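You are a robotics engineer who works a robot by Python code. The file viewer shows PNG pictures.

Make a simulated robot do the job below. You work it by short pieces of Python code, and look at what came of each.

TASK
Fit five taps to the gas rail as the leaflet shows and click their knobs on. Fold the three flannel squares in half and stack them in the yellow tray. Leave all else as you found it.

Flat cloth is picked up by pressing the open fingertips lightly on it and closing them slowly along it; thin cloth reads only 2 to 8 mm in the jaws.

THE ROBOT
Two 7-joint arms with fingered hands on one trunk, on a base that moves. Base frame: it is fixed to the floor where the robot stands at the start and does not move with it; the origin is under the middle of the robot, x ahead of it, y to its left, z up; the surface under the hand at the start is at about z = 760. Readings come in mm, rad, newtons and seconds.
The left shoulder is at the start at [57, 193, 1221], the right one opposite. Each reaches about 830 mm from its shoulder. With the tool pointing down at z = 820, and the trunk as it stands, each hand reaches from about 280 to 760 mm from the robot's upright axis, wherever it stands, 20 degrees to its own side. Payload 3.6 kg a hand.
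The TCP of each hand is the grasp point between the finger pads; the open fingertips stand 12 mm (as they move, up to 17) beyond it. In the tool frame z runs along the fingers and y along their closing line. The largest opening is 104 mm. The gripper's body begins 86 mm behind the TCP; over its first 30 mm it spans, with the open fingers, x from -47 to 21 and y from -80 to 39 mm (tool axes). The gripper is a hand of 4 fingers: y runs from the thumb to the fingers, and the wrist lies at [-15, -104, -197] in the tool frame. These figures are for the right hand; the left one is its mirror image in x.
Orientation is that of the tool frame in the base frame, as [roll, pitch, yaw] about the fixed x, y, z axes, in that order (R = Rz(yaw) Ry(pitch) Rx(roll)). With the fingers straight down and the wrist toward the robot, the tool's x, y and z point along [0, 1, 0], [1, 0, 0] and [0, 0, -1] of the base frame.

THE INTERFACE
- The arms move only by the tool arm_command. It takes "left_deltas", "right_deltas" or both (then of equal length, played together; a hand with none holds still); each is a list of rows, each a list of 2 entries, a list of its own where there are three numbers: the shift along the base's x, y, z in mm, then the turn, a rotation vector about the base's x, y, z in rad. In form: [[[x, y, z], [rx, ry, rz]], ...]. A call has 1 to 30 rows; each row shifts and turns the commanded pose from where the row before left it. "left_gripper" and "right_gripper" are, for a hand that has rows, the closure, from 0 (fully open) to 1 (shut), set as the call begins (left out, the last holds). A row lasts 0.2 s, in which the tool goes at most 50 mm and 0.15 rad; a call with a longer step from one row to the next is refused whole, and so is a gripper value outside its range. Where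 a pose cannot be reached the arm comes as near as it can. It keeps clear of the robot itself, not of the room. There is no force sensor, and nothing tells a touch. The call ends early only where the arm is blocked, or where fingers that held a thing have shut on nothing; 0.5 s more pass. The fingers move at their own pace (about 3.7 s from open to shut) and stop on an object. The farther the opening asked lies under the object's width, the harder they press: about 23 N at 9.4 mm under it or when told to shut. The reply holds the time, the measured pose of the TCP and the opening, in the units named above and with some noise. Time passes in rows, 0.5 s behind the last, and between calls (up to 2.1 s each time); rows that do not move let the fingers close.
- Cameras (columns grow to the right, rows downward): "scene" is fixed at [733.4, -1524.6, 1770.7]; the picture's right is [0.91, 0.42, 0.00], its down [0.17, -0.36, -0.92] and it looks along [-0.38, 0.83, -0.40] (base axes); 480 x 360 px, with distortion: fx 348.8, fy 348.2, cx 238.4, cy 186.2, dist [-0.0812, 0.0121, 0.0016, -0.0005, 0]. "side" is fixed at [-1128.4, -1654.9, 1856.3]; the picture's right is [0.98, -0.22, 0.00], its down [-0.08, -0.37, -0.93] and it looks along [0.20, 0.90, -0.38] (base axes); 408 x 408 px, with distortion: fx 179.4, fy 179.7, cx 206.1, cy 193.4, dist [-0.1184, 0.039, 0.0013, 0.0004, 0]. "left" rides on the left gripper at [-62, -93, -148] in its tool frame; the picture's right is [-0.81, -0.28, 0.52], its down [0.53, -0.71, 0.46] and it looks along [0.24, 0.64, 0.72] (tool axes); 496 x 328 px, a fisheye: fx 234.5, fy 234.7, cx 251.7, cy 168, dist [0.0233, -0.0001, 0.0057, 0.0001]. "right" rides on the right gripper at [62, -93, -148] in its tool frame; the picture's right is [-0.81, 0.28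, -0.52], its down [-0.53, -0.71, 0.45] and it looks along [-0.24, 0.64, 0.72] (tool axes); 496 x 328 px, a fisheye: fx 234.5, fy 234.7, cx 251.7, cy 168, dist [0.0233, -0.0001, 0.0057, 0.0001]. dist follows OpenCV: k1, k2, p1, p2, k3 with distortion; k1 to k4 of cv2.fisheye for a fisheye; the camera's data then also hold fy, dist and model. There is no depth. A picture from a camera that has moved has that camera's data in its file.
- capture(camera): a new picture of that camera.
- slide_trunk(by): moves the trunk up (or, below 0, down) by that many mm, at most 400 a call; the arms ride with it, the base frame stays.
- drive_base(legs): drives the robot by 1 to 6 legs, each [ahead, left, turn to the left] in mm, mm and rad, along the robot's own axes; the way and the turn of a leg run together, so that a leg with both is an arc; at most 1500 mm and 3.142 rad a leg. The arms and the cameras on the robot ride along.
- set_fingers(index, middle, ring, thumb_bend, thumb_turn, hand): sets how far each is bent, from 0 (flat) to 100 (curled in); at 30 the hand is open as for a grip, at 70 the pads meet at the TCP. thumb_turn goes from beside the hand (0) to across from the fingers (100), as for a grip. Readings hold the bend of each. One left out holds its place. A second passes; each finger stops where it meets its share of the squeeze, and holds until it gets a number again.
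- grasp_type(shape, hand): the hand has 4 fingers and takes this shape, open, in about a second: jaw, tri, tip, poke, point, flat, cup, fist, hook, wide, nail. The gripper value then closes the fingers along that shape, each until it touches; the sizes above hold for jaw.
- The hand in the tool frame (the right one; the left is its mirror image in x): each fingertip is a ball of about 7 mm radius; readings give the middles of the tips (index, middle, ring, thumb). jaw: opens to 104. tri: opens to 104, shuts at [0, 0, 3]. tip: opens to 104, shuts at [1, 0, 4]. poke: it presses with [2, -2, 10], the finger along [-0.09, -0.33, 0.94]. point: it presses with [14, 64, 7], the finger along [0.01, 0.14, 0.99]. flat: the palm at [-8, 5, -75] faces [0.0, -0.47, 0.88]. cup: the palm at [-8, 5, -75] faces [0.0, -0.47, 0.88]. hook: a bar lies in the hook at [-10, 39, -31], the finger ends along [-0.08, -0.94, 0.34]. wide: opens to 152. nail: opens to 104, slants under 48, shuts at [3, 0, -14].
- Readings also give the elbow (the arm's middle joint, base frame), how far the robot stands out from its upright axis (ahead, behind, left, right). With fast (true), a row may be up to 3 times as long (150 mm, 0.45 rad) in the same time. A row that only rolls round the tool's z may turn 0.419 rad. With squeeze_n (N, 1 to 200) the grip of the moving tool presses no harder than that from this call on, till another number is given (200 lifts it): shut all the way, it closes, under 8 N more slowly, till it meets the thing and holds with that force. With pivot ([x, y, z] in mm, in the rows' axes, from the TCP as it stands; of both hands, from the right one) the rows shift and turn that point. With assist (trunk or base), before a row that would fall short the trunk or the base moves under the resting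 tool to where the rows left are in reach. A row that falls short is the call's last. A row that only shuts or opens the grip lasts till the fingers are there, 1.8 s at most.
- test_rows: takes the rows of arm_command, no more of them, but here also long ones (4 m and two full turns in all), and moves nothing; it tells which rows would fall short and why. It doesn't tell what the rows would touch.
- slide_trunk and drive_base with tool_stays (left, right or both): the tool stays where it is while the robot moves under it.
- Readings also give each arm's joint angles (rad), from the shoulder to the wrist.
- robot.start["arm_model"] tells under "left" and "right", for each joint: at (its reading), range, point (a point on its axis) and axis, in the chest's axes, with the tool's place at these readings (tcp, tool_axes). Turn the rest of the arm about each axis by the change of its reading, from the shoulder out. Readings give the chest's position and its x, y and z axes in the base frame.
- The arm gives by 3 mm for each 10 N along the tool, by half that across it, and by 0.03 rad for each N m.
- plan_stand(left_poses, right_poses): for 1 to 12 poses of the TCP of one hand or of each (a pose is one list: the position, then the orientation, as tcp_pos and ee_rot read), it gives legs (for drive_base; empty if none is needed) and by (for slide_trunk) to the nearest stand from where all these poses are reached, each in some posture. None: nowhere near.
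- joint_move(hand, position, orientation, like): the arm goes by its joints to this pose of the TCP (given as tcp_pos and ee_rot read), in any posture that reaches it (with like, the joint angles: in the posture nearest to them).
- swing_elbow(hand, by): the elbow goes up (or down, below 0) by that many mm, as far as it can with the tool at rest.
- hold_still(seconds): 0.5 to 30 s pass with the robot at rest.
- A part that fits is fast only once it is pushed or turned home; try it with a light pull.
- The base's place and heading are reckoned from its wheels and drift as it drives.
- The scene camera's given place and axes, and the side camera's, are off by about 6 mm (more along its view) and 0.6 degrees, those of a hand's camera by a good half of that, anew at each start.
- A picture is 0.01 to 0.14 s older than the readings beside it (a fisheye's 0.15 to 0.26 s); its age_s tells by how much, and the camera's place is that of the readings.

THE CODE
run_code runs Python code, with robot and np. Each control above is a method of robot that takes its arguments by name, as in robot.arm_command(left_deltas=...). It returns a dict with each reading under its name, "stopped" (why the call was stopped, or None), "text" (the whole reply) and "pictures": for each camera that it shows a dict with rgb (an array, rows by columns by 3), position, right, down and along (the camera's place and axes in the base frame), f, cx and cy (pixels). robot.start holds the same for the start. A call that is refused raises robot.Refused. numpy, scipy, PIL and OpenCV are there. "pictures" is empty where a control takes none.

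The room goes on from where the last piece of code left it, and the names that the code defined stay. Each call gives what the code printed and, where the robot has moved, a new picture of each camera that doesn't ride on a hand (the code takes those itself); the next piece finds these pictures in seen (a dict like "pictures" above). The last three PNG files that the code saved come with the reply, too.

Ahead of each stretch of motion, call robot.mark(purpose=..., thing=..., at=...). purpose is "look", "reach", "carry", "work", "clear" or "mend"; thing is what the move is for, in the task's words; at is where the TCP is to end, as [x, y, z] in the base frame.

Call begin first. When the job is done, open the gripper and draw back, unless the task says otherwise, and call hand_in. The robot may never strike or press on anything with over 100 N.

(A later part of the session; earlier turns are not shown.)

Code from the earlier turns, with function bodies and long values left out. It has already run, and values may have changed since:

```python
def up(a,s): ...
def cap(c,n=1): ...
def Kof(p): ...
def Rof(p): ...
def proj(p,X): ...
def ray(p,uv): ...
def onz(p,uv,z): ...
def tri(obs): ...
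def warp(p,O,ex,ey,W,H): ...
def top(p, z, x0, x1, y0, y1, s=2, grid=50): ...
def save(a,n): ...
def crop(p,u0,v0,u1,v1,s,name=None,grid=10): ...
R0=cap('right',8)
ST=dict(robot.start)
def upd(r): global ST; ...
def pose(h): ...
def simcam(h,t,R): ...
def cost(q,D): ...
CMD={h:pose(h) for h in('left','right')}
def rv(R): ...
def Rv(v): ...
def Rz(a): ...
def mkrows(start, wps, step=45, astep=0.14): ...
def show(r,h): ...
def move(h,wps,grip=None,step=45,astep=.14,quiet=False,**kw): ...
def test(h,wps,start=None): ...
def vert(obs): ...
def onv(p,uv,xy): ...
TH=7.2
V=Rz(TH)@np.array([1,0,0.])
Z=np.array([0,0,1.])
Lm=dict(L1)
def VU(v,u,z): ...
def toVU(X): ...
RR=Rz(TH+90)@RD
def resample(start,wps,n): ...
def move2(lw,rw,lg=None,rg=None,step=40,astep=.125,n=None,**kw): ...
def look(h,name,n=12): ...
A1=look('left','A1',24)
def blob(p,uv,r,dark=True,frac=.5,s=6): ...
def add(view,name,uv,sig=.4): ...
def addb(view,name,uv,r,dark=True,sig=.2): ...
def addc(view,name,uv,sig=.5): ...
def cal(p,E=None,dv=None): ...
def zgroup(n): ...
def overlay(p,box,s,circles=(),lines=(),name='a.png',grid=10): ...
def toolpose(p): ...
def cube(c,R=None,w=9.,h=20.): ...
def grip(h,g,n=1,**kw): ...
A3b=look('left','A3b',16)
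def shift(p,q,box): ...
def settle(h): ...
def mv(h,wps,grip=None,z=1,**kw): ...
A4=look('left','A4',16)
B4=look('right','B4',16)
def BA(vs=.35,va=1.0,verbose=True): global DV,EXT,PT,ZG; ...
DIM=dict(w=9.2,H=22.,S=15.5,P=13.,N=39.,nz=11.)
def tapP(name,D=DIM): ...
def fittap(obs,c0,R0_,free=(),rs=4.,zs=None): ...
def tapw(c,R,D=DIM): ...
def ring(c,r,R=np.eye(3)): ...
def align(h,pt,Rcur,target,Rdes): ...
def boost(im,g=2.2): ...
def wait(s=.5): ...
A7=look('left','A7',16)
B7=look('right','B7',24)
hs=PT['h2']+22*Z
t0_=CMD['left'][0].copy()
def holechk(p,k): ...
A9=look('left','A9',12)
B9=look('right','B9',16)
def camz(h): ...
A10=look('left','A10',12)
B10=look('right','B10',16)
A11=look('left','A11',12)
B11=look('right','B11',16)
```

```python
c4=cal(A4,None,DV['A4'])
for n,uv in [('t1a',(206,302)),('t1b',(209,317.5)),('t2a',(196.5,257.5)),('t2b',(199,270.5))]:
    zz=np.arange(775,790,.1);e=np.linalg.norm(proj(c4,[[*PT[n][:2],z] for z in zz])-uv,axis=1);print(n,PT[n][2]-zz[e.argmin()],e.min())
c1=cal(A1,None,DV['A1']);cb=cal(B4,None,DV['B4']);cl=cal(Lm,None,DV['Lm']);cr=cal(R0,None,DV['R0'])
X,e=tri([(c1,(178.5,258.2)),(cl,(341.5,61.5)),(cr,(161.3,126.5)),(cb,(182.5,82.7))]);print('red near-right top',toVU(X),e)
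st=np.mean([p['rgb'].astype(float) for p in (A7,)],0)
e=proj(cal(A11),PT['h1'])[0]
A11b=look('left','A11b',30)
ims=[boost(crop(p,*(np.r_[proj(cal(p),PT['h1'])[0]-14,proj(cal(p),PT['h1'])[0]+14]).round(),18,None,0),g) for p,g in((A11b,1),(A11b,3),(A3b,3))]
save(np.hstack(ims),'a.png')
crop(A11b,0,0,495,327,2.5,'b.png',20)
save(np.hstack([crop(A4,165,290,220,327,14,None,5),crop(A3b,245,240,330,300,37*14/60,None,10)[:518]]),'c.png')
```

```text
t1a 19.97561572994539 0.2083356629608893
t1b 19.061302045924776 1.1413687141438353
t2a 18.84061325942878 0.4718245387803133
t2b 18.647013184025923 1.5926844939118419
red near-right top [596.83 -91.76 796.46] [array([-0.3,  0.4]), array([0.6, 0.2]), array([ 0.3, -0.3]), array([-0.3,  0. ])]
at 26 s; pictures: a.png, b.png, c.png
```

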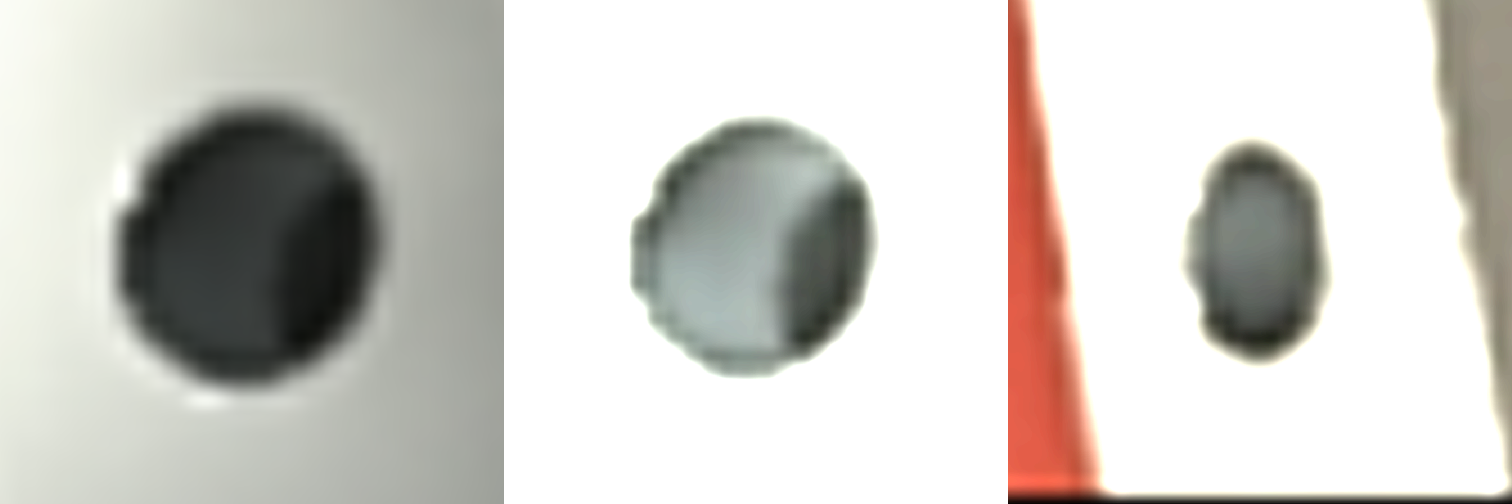

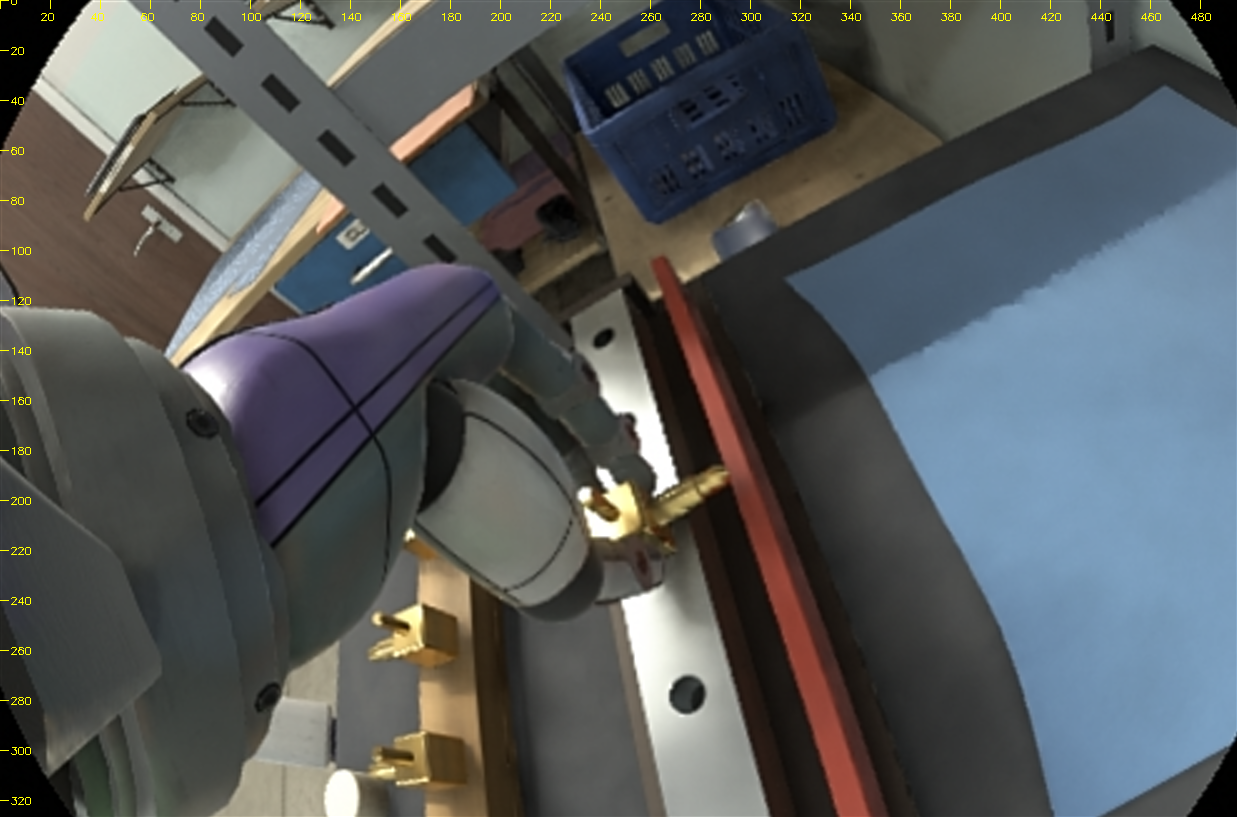

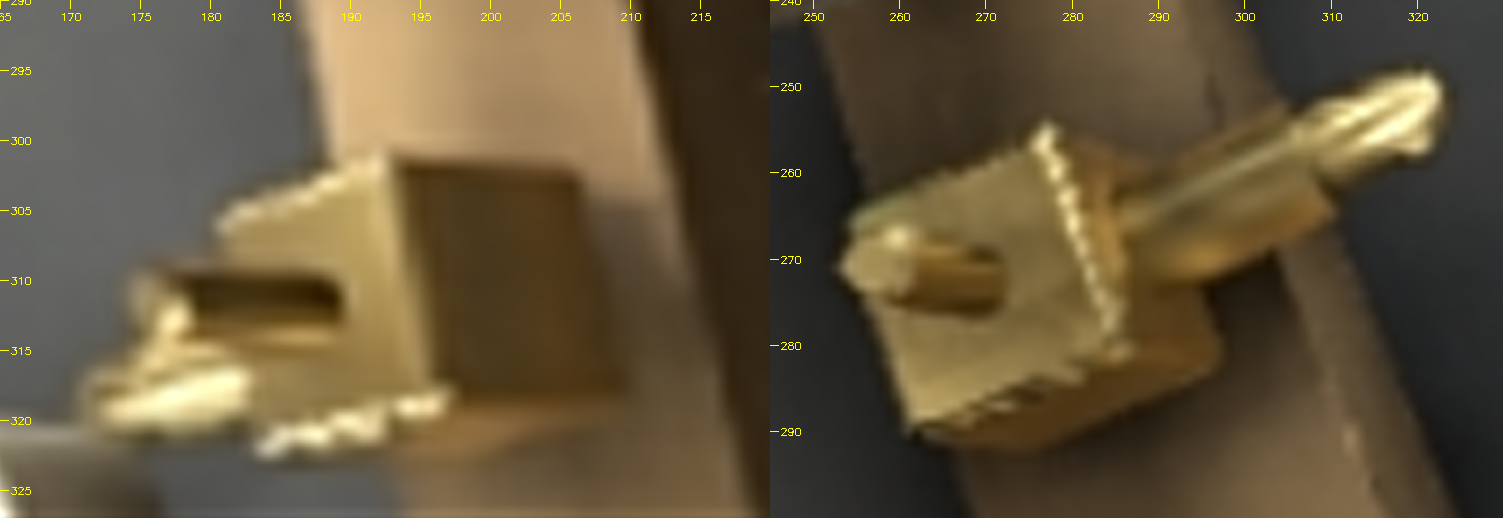

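```python
B11b=look('right','B11b',40)
D20=dict(DIM,H=20.,P=16.5,S=15.)
W=[]
for k in (1,2):
    c=np.mean([PT['t%d%s'%(k,q)] for q in 'abcd'],0);W+=tapw(c,Rz(TH+180),D20)[:7]
save(np.hstack([overlay(A11b,(140,230,195,327),11,lines=W,name=None),crop(A11b,140,230,195,327,11)]),'a.png')
save(boost(np.hstack([overlay(B11b,(60,42,100,97),17,lines=W,name=None),crop(B11b,60,42,100,97,17)])),'b.png')
save(boost(np.hstack([crop(p,116,26,136,56,24,None,5) for p in (B7,B10,B11b)]),1.6),'c.png')
```

```text
at 26 s; pictures: a.png, b.png, c.png
```

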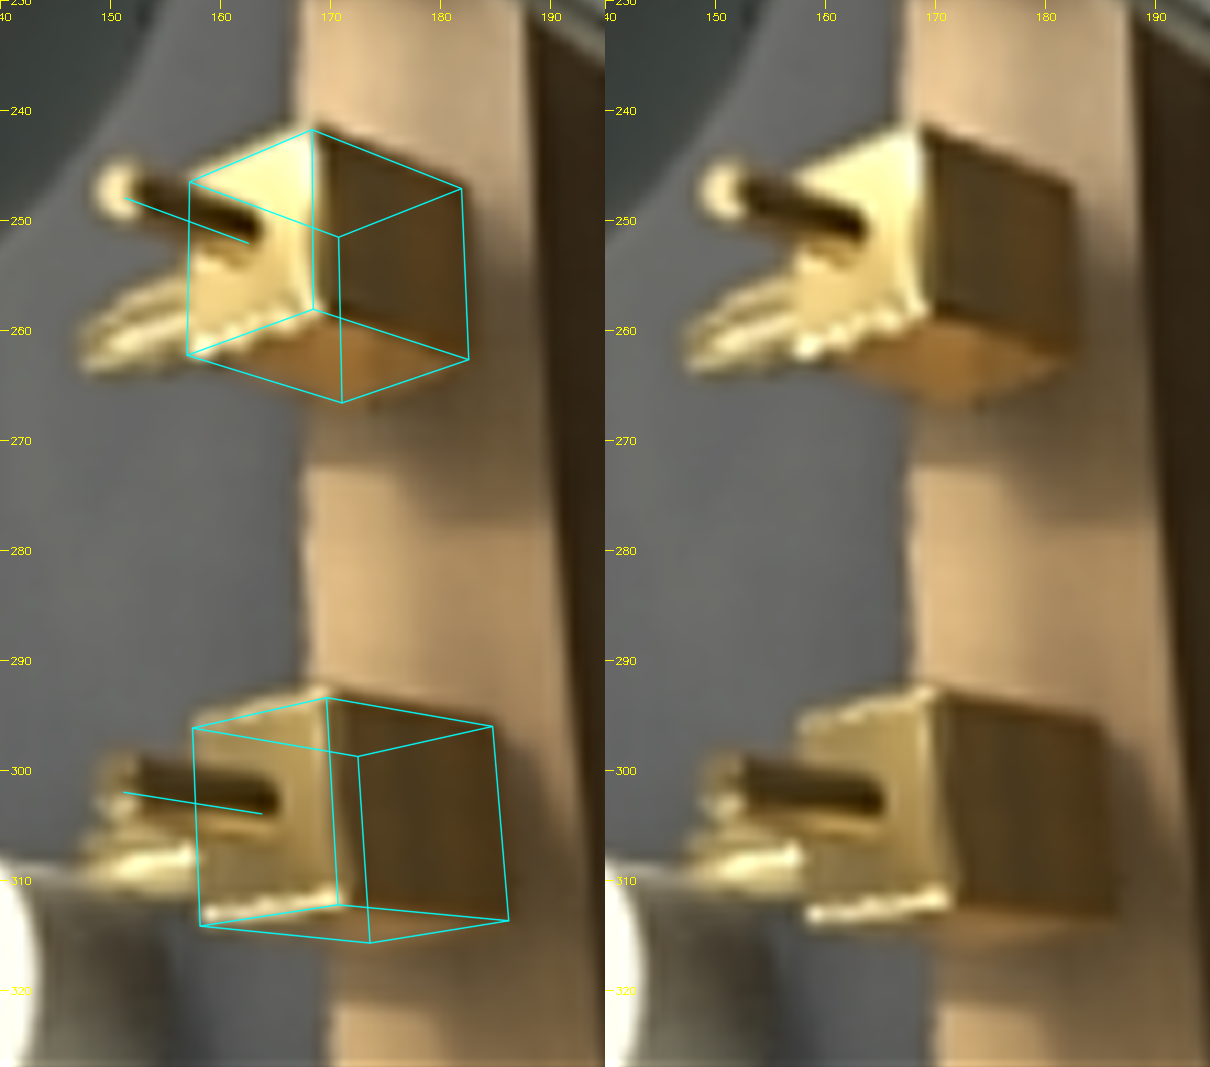

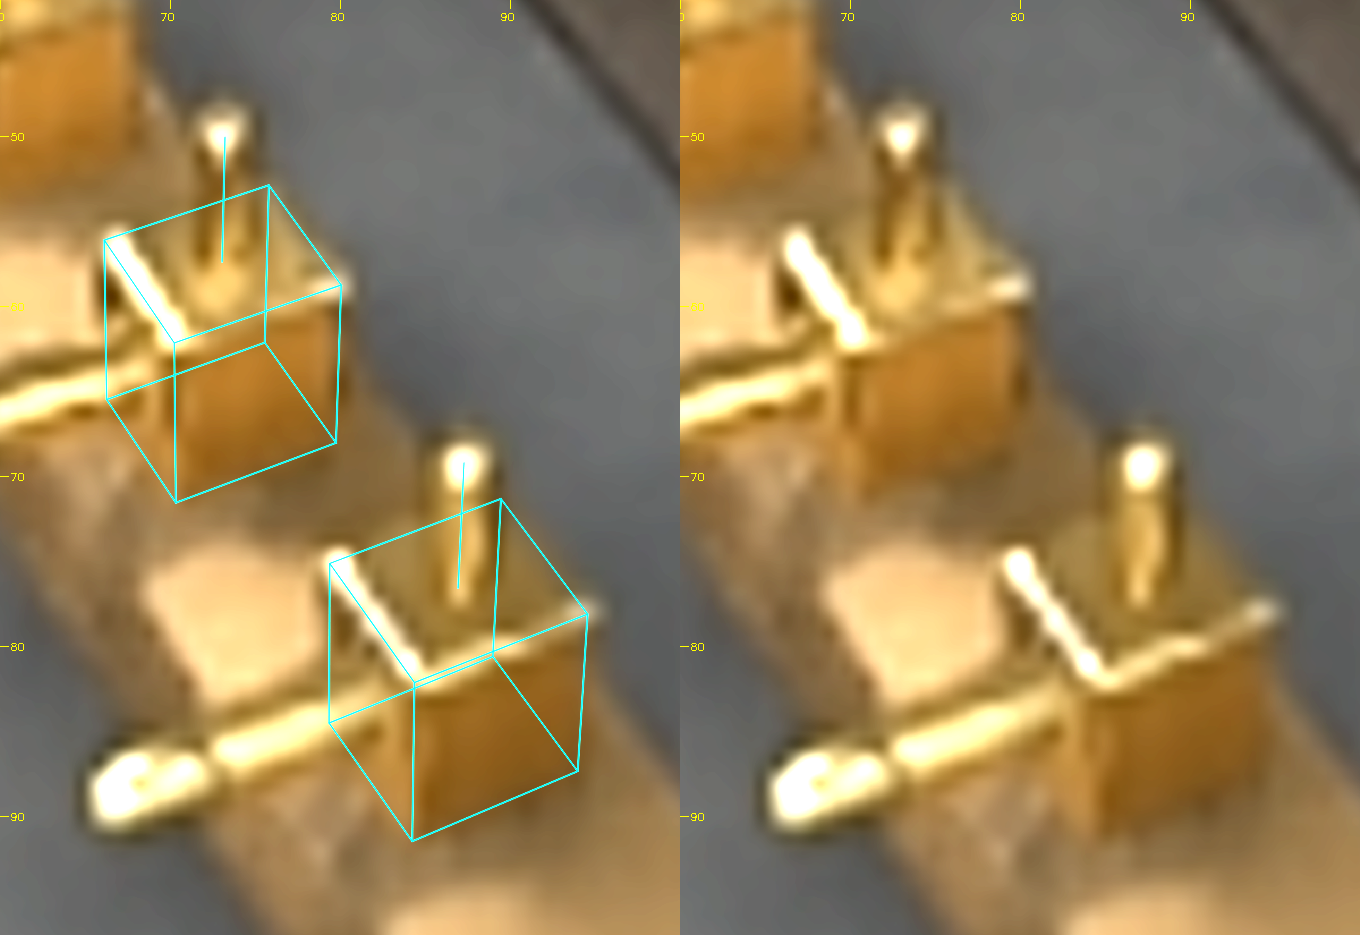

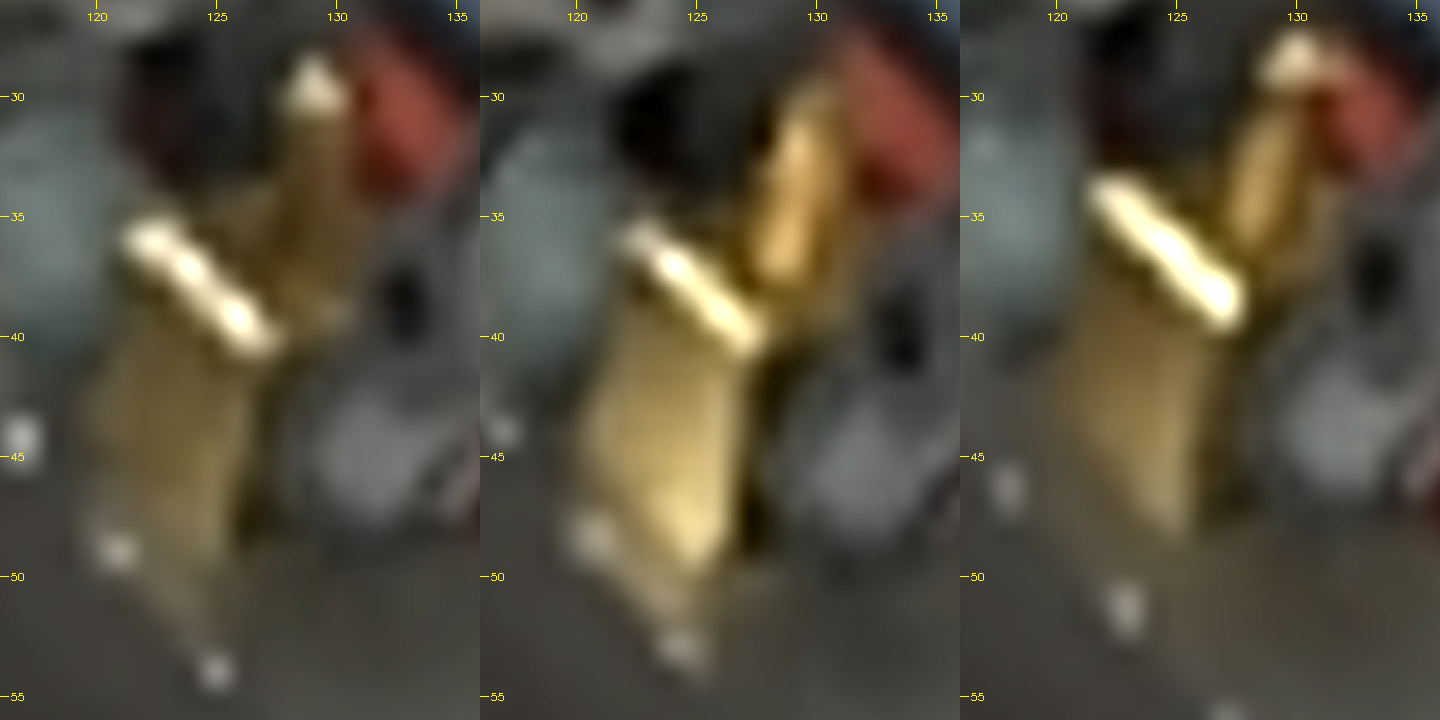

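```python
r=move('left',[(t0_+26*Z,None,12)]);wait()
A12=look('left','A12',16);B12=look('right','B12',30)
r=move('left',[(t0_+18*Z,None,8),(t0_+10*Z,None,3),(t0_,None,5),(t0_-9*Z,None,3)]);print(toVU(camz('left')-t0_));wait(.6);print(toVU(camz('left')-t0_))
for dz in (1,2):
    r=move('left',[(t0_+dz*Z,None,4)],quiet=True);print(dz,ST['time'],toVU(camz('left')-t0_),toVU(pose('left')[0]-t0_),ST['left_fingertips'])
save(boost(crop(B12,112,8,144,52,22,None,5)),'b.png');crop(A12,228,178,298,238,16,'a.png',5)
```

```text
left t=27.3 stopped: None tcp [550.8 115.7 834.1] err [-0.29  0.79  0.27] rot err [ 0.06 -0.16  0.03] grip 13.9
left t=29.7 stopped: None tcp [551.5 115.1 806.1] err [0.41 0.19 7.27] rot err [-0.   -0.41  0.03] grip 14.4
[ 0.8  -1.16 -2.38]
[ 0.74 -1.11 -2.42]
1 31.3 [ 0.53 -1.27  0.03] [0.42 0.04 0.67] [[-6.8, 13.1, 4.3], [10.2, 14.4, 3.0], [25.9, -3.9, -65.0], [1.2, -14.6, 2.3]]
2 31.8 [ 0.51 -1.46  1.09] [0.42 0.04 1.87] [[-9.4, 12.6, 4.0], [10.4, 14.3, 3.5], [25.9, -3.9, -65.0], [1.2, -14.6, 2.3]]
at 32 s; pictures: scene, side, b.png, a.png
```

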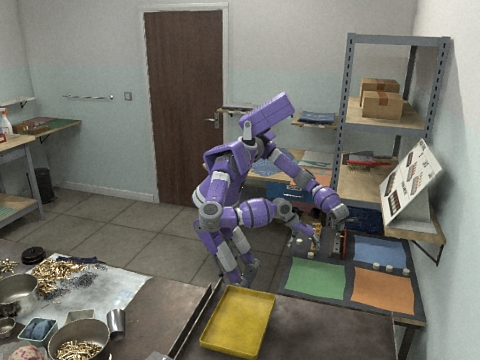

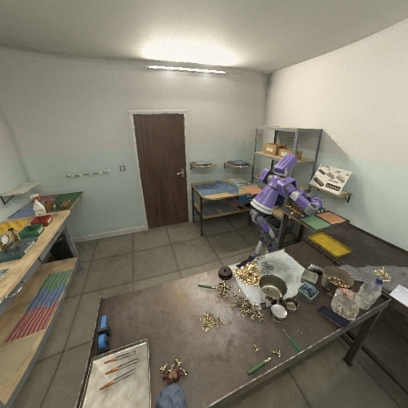

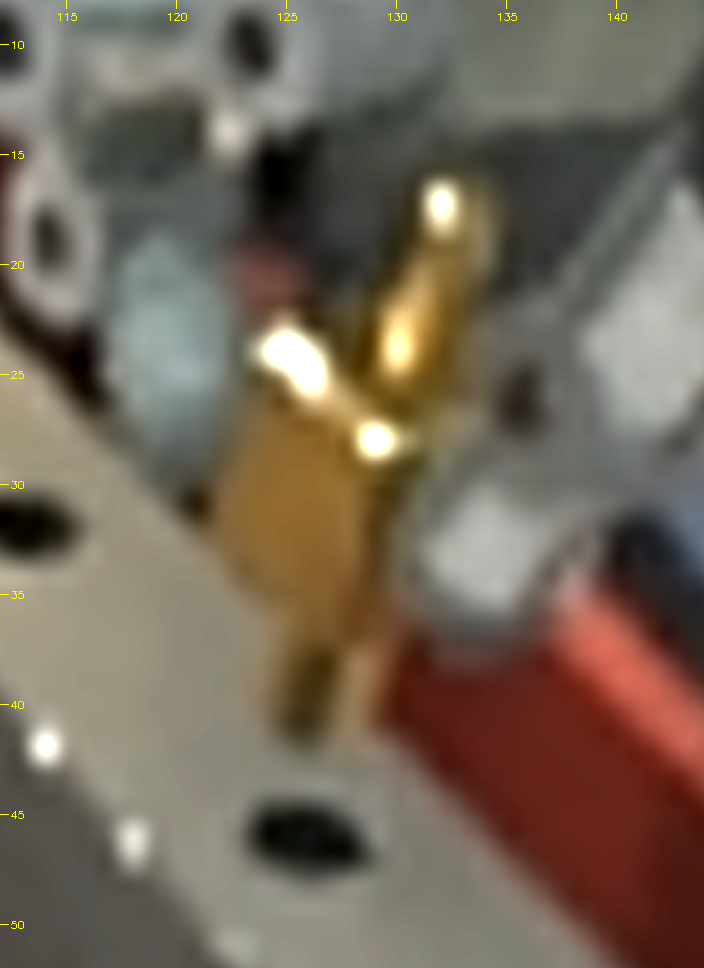

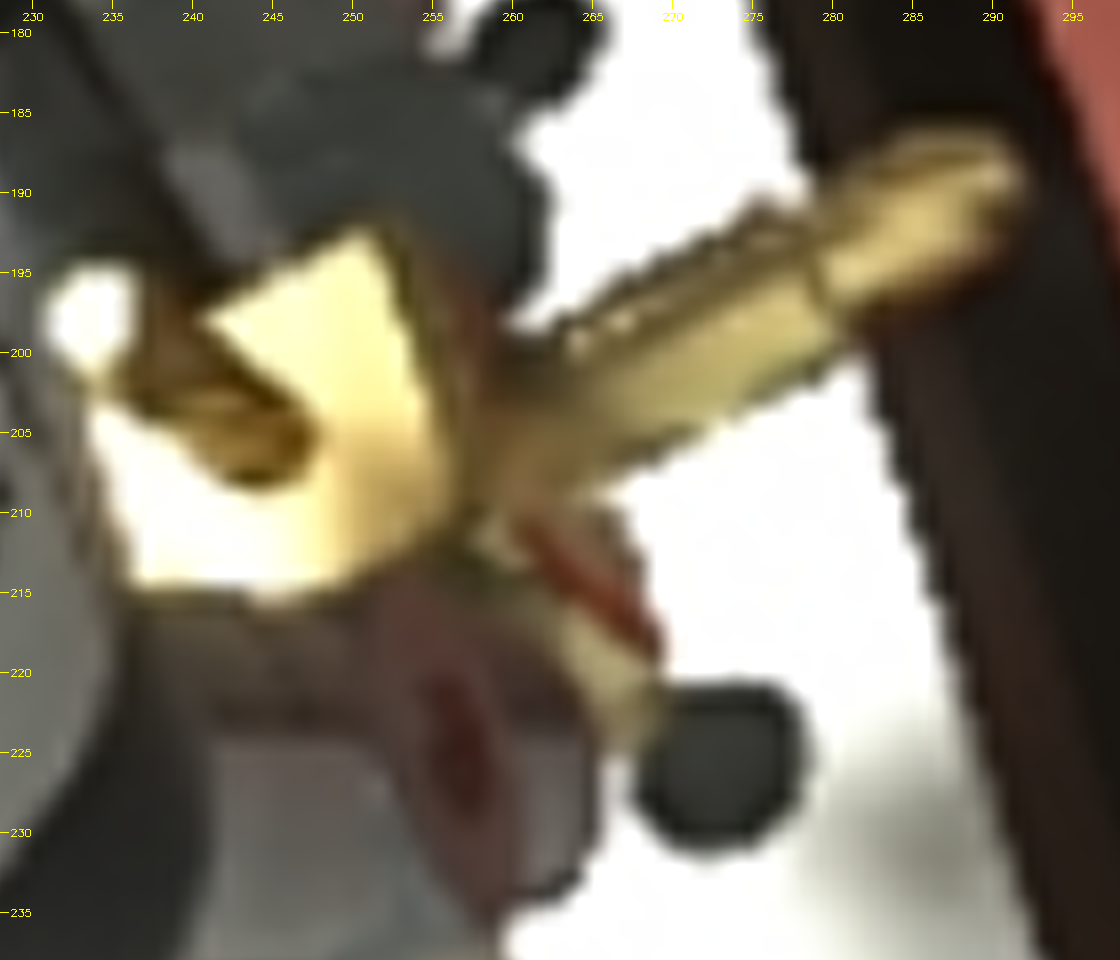

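```python
for dz in (-12,-16,-19.5):
    r=move('left',[(t0_+dz*Z+.1*dz*V,None,3.5)],quiet=True);print(dz,ST['time'],toVU(camz('left')-t0_),ST['left_fingertips'])
    if r['stopped']:break
A13=look('left','A13',12);B13=look('right','B13',16)
save(boost(overlay(B13,(108,15,148,60),20,lines=tapw(hs,Rz(TH)),name=None,grid=5)),'b.png')
overlay(A13,(228,178,298,238),16,lines=tapw(hs,Rz(TH)),name='a.png',grid=5)
```

```text
-12 33.1 [ 0.65 -0.9  -3.02] [[-9.4, 12.6, 4.0], [9.5, 13.6, 3.5], [25.9, -3.9, -65.0], [2.3, -14.6, 2.0]]
-16 33.7 [ 0.69 -0.8  -4.17] [[-9.4, 12.6, 4.0], [9.5, 13.6, 3.5], [25.9, -3.9, -65.0], [2.3, -14.6, 2.0]]
-19.5 34.4 [ 1.01 -1.26 -4.64] [[-9.4, 12.6, 4.0], [9.5, 13.6, 3.5], [25.9, -3.9, -65.0], [2.3, -14.6, 2.0]]
at 34 s; pictures: scene, side, b.png, a.png
```

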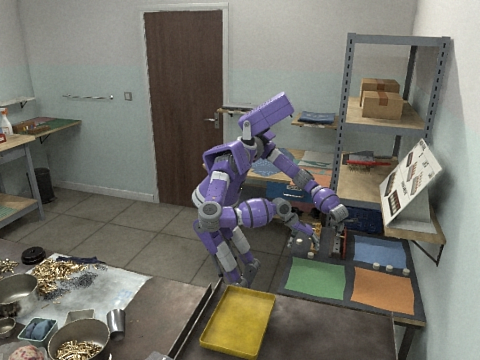

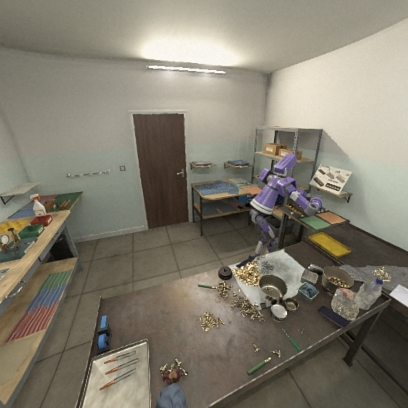

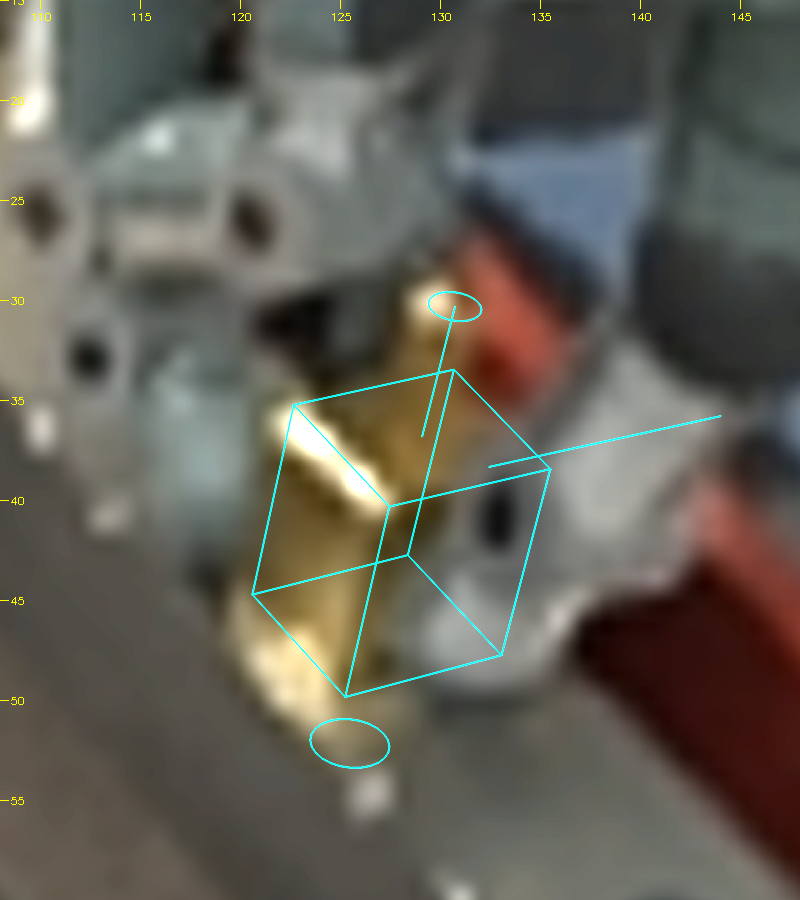

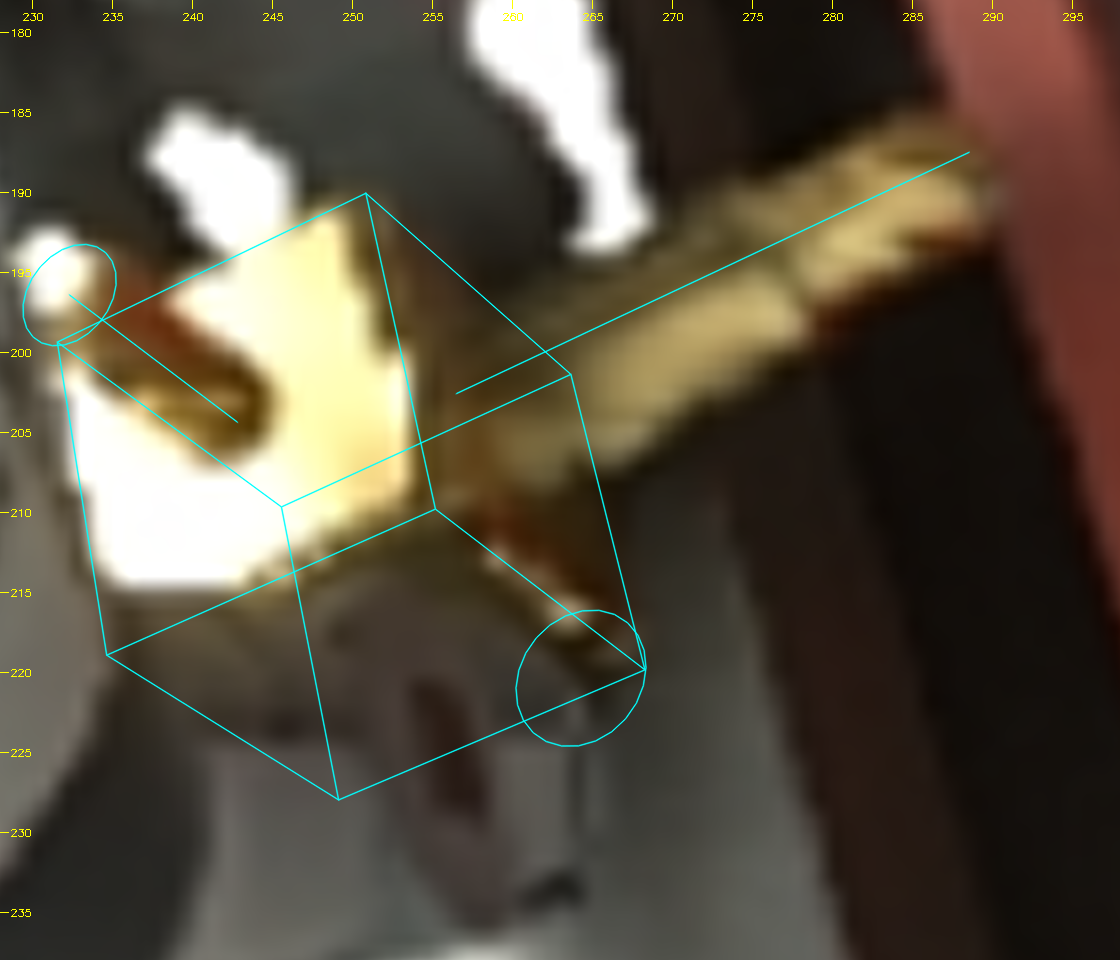

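```python
for dz in (-2,0,1):
    r=move('left',[(t0_+dz*Z,None,6)],quiet=True);print(dz,ST['time'],toVU(camz('left')-t0_),ST['left_fingertips'])
A14=look('left','A14',12);B14=look('right','B14',16)
overlay(A14,(228,178,298,238),16,lines=tapw(hs,Rz(TH)),name='a.png',grid=5)
```

```text
-2 35.2 [ 0.73 -0.99 -2.9 ] [[-9.4, 12.6, 4.0], [9.5, 13.6, 3.5], [25.9, -3.9, -65.0], [2.3, -14.6, 2.0]]
0 35.9 [ 0.81 -0.65 -0.65] [[-9.4, 12.6, 4.0], [9.5, 13.6, 3.5], [25.9, -3.9, -65.0], [0.2, -14.6, 2.1]]
1 36.2 [ 0.97 -0.8  -0.4 ] [[-9.4, 12.6, 4.0], [9.5, 13.6, 3.5], [25.9, -3.9, -65.0], [0.2, -14.6, 2.1]]
at 36 s; pictures: scene, side, a.png
```

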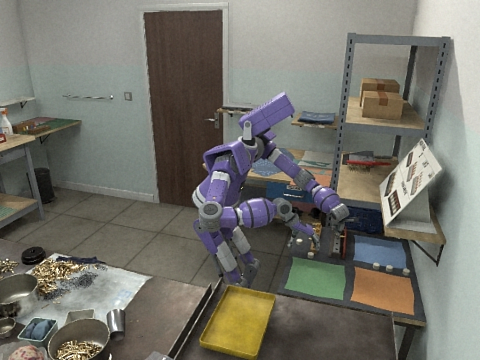

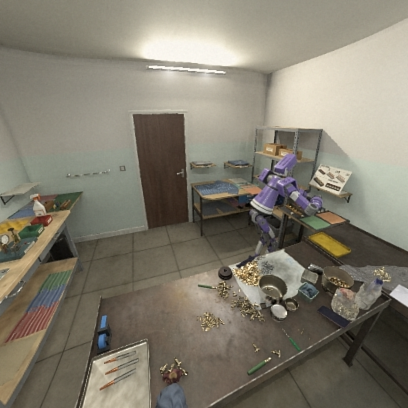

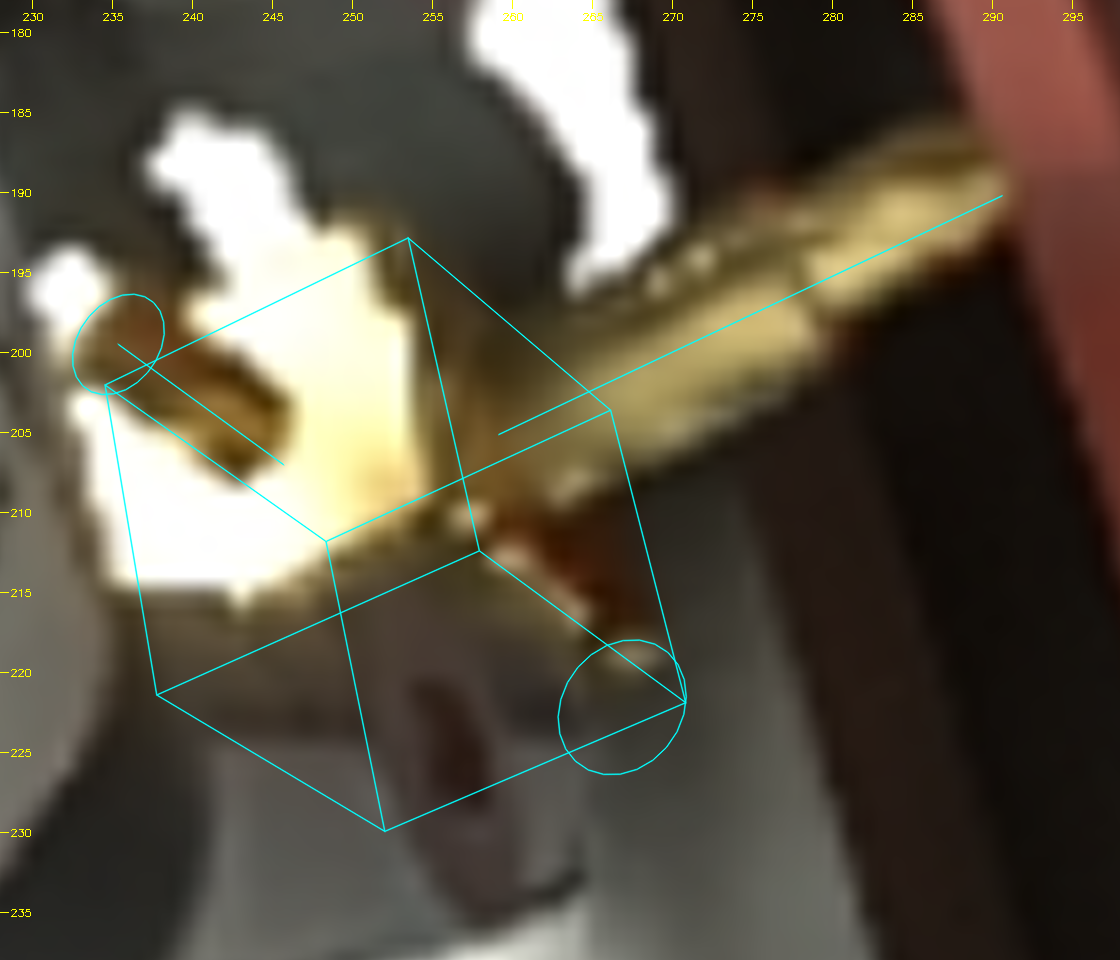

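```python
Rc=CMD['left'][1].copy();ax=PT['h2'].copy()
def about(t,R,ax,deg): return ax+Rz(deg)@(t-ax),Rz(deg)@R
tb=t0_-5.5*Z
wps=[(tb,Rc,4)]+[about(tb,Rc,ax,-a) for a in (8,16,24,32,40)]
r=move('left',wps);print(toVU(camz('left')-CMD['left'][0]))
tw=CMD['left'][0].copy()
r=move('left',[(tw+6.5*Z,None,4)]);wait();print(toVU(camz('left')-CMD['left'][0]))
A15=look('left','A15',12)
overlay(A15,(228,178,298,238),16,lines=tapw(hs,Rz(TH-40)),name='a.png',grid=5)
```

```text
left t=38.0 stopped: None tcp [552.5 115.3 805.2] err [-0.18  0.18  2.87] rot err [ 0.07 -0.03  0.2 ] grip 13.9
[-0.03 -0.86  2.12]
left t=38.8 stopped: None tcp [552.4 115.2 808.5] err [-0.28  0.08 -0.33] rot err [ 0.07 -0.03  0.2 ] grip 13.7
[-0.19 -0.96 -1.07]
at 39 s; pictures: scene, side, a.png
```

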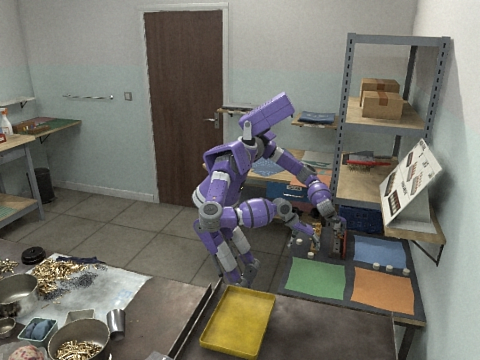

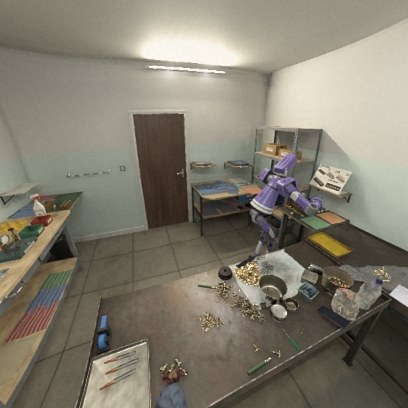

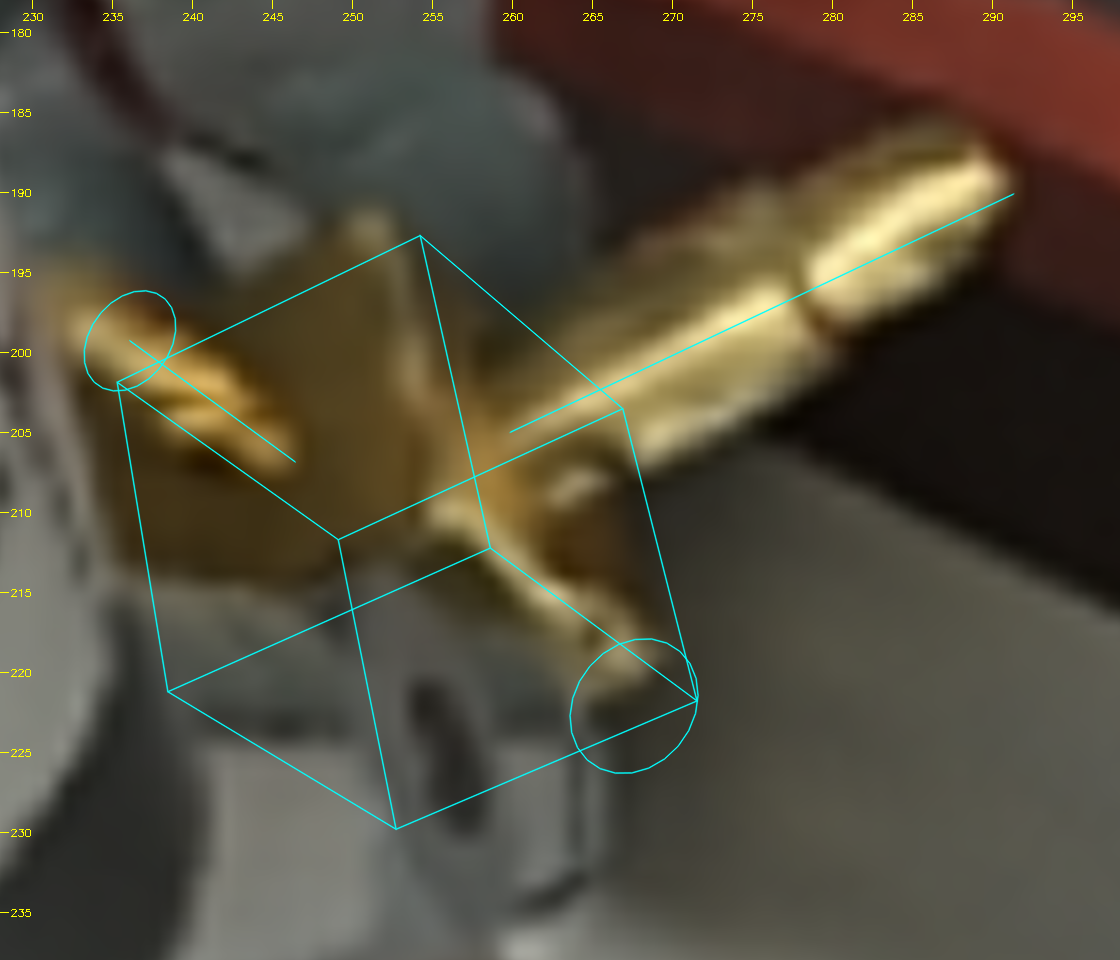

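```python
robot.mark(purpose='work',thing='tap 1',at=list(t0_-4*Z))
r=move('left',[about(t0_+0*Z,Rc,ax,-a) for a in (32,24,16,8,0)]+[(t0_-5*Z,Rc,3)])
robot.mark(purpose='clear',thing='tap 1',at=list(t0_+50*Z))
r=move('left',[(t0_-2.5*Z,None)],grip=.68);
r=grip('left',.68)
A16=look('left','A16',12)
overlay(A16,(228,178,298,238),16,lines=tapw(hs,Rz(TH)),name='a.png',grid=5)
c11=cal(A11b);cl=cal(Lm,None,DV['Lm'])
crop(A11b,40,0,240,140,6,'b.png',10)
```

```text
left t=41.0 stopped: None tcp [551.7 115.7 805.3] err [0.61 0.79 2.47] rot err [ 0.04 -0.05  0.03] grip 13.6
left t=41.6 stopped: None tcp [551.5 115.8 805.7] err [0.41 0.89 0.37] rot err [ 0.04 -0.05 -0.08] grip 17.5
left t=42.4 stopped: None tcp [551.4 115.7 804.9] err [ 0.31  0.79 -0.43] rot err [ 0.04 -0.05 -0.2 ] grip 34.2
[[-9.4, 23.1, 4.2], [9.5, 23.3, 4.1], [24.9, -6.9, -56.2], [-0.3, -25.6, 2.5]]
at 42 s; pictures: scene, side, a.png, b.png
```

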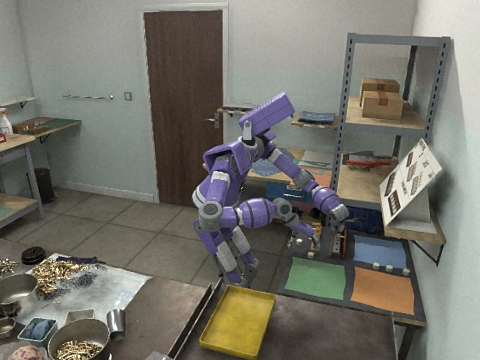

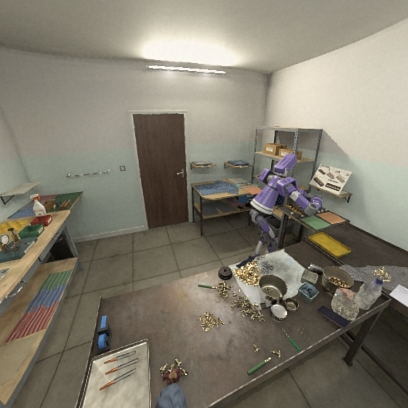

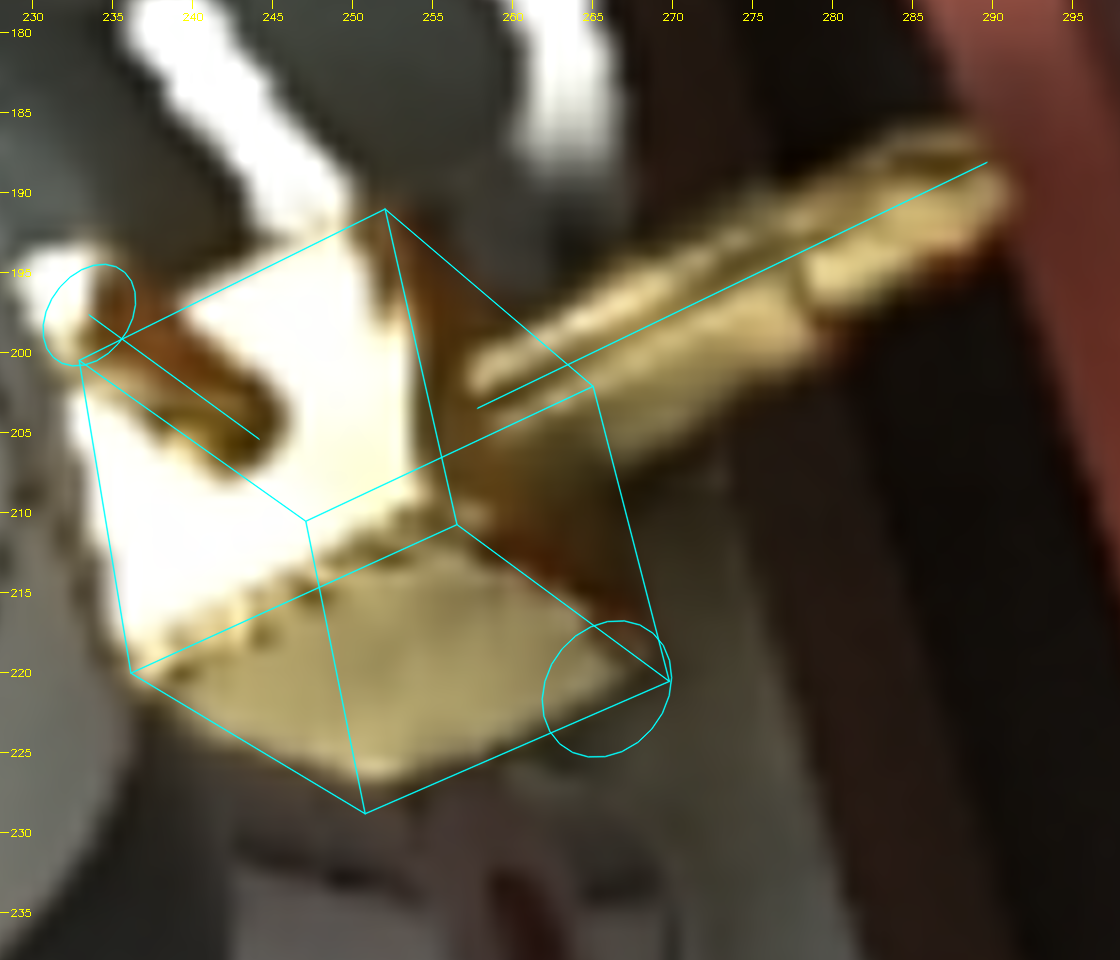

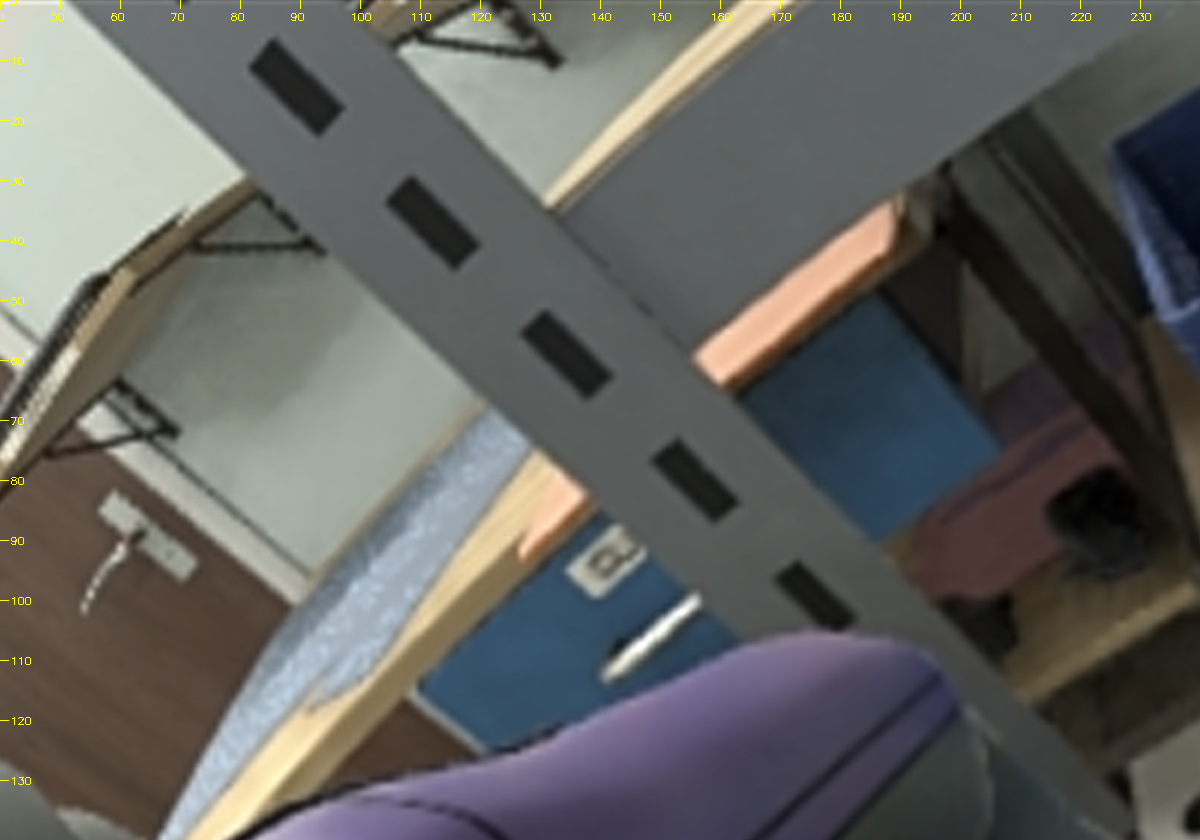

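```python
print(holechk(A16,1))
x,e=vert([(cl,(2,83)),(cl,(78,134)),(c11,(52,0)),(c11,(120,68)),(c11,(162,107))]);print('corner',toVU([*x,0]),e)
x,e=vert([(cl,(4,55)),(cl,(100,124)),(c11,(102,3)),(c11,(160,64)),(c11,(205,111))]);print('far edge',toVU([*x,0]),e)
print(onv(c11,(131,33),x),onv(c11,(156,59),x))
print(test('left',[(t0_+45*Z,RR),(VU(451.3,150.3,850),RR),(VU(451.3,150.3,799),RR)]))
```

```text
[-0.24 -0.51]
corner [485.63 214.72   0.  ] [-0.53  0.51  1.78 -0.82 -0.96]
far edge [524.86 215.13   0.  ] [-0.55  0.55  0.79 -0.25 -0.53]
[494.29 279.51 948.55] [494.15 279.43 905.45]
every row is in reach
left fingertips at the last pose, as now bent (base frame): [[435.0, 230.0, 795.0], [417.0, 229.0, 795.0], [405.0, 196.0, 855.0], [432.0, 181.0, 796.0]]
at 42 s; pictures: scene, side
```

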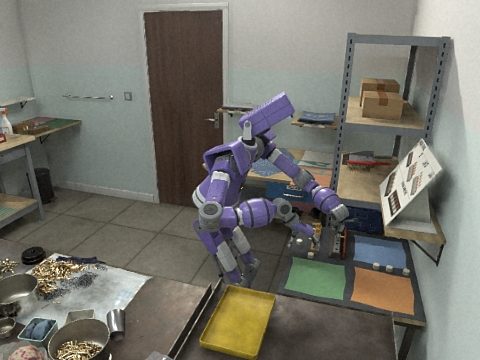

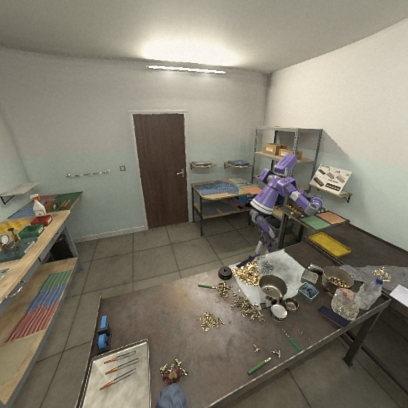

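```python
r=move('left',[(t0_+22*Z,None,15)],quiet=True) if False else None
robot.mark(purpose='reach',thing='tap 2',at=list(VU(451.3,150.5,798)))
r=move('left',[(t0_+24*Z,None,14),(t0_+45*Z,None),(VU(470,130,853),RR),(VU(451.3,151,833),RR)]);wait()
A17=look('left','A17',16);B17=look('right','B17',24)
def tapat(v,u,z,yaw): return tapw(VU(v,u,z),Rz(TH+yaw))
overlay(A17,(215,160,315,260),10,lines=tapat(451.3,150.5,803.5,180),name='a.png',grid=5)
save(boost(overlay(B17,(108,15,158,60),20,lines=tapw(hs,Rz(TH)),name=None,grid=5)),'b.png')
crop(A17,0,0,495,327,2.5,'c.png',20)
```

```text
left t=44.2 stopped: None tcp [428.6 207.  833. ] err [-0.22  0.63  0.  ] rot err [ 0.05 -0.17  0.28] grip 33.7
at 45 s; pictures: scene, side, a.png, b.png, c.png
```

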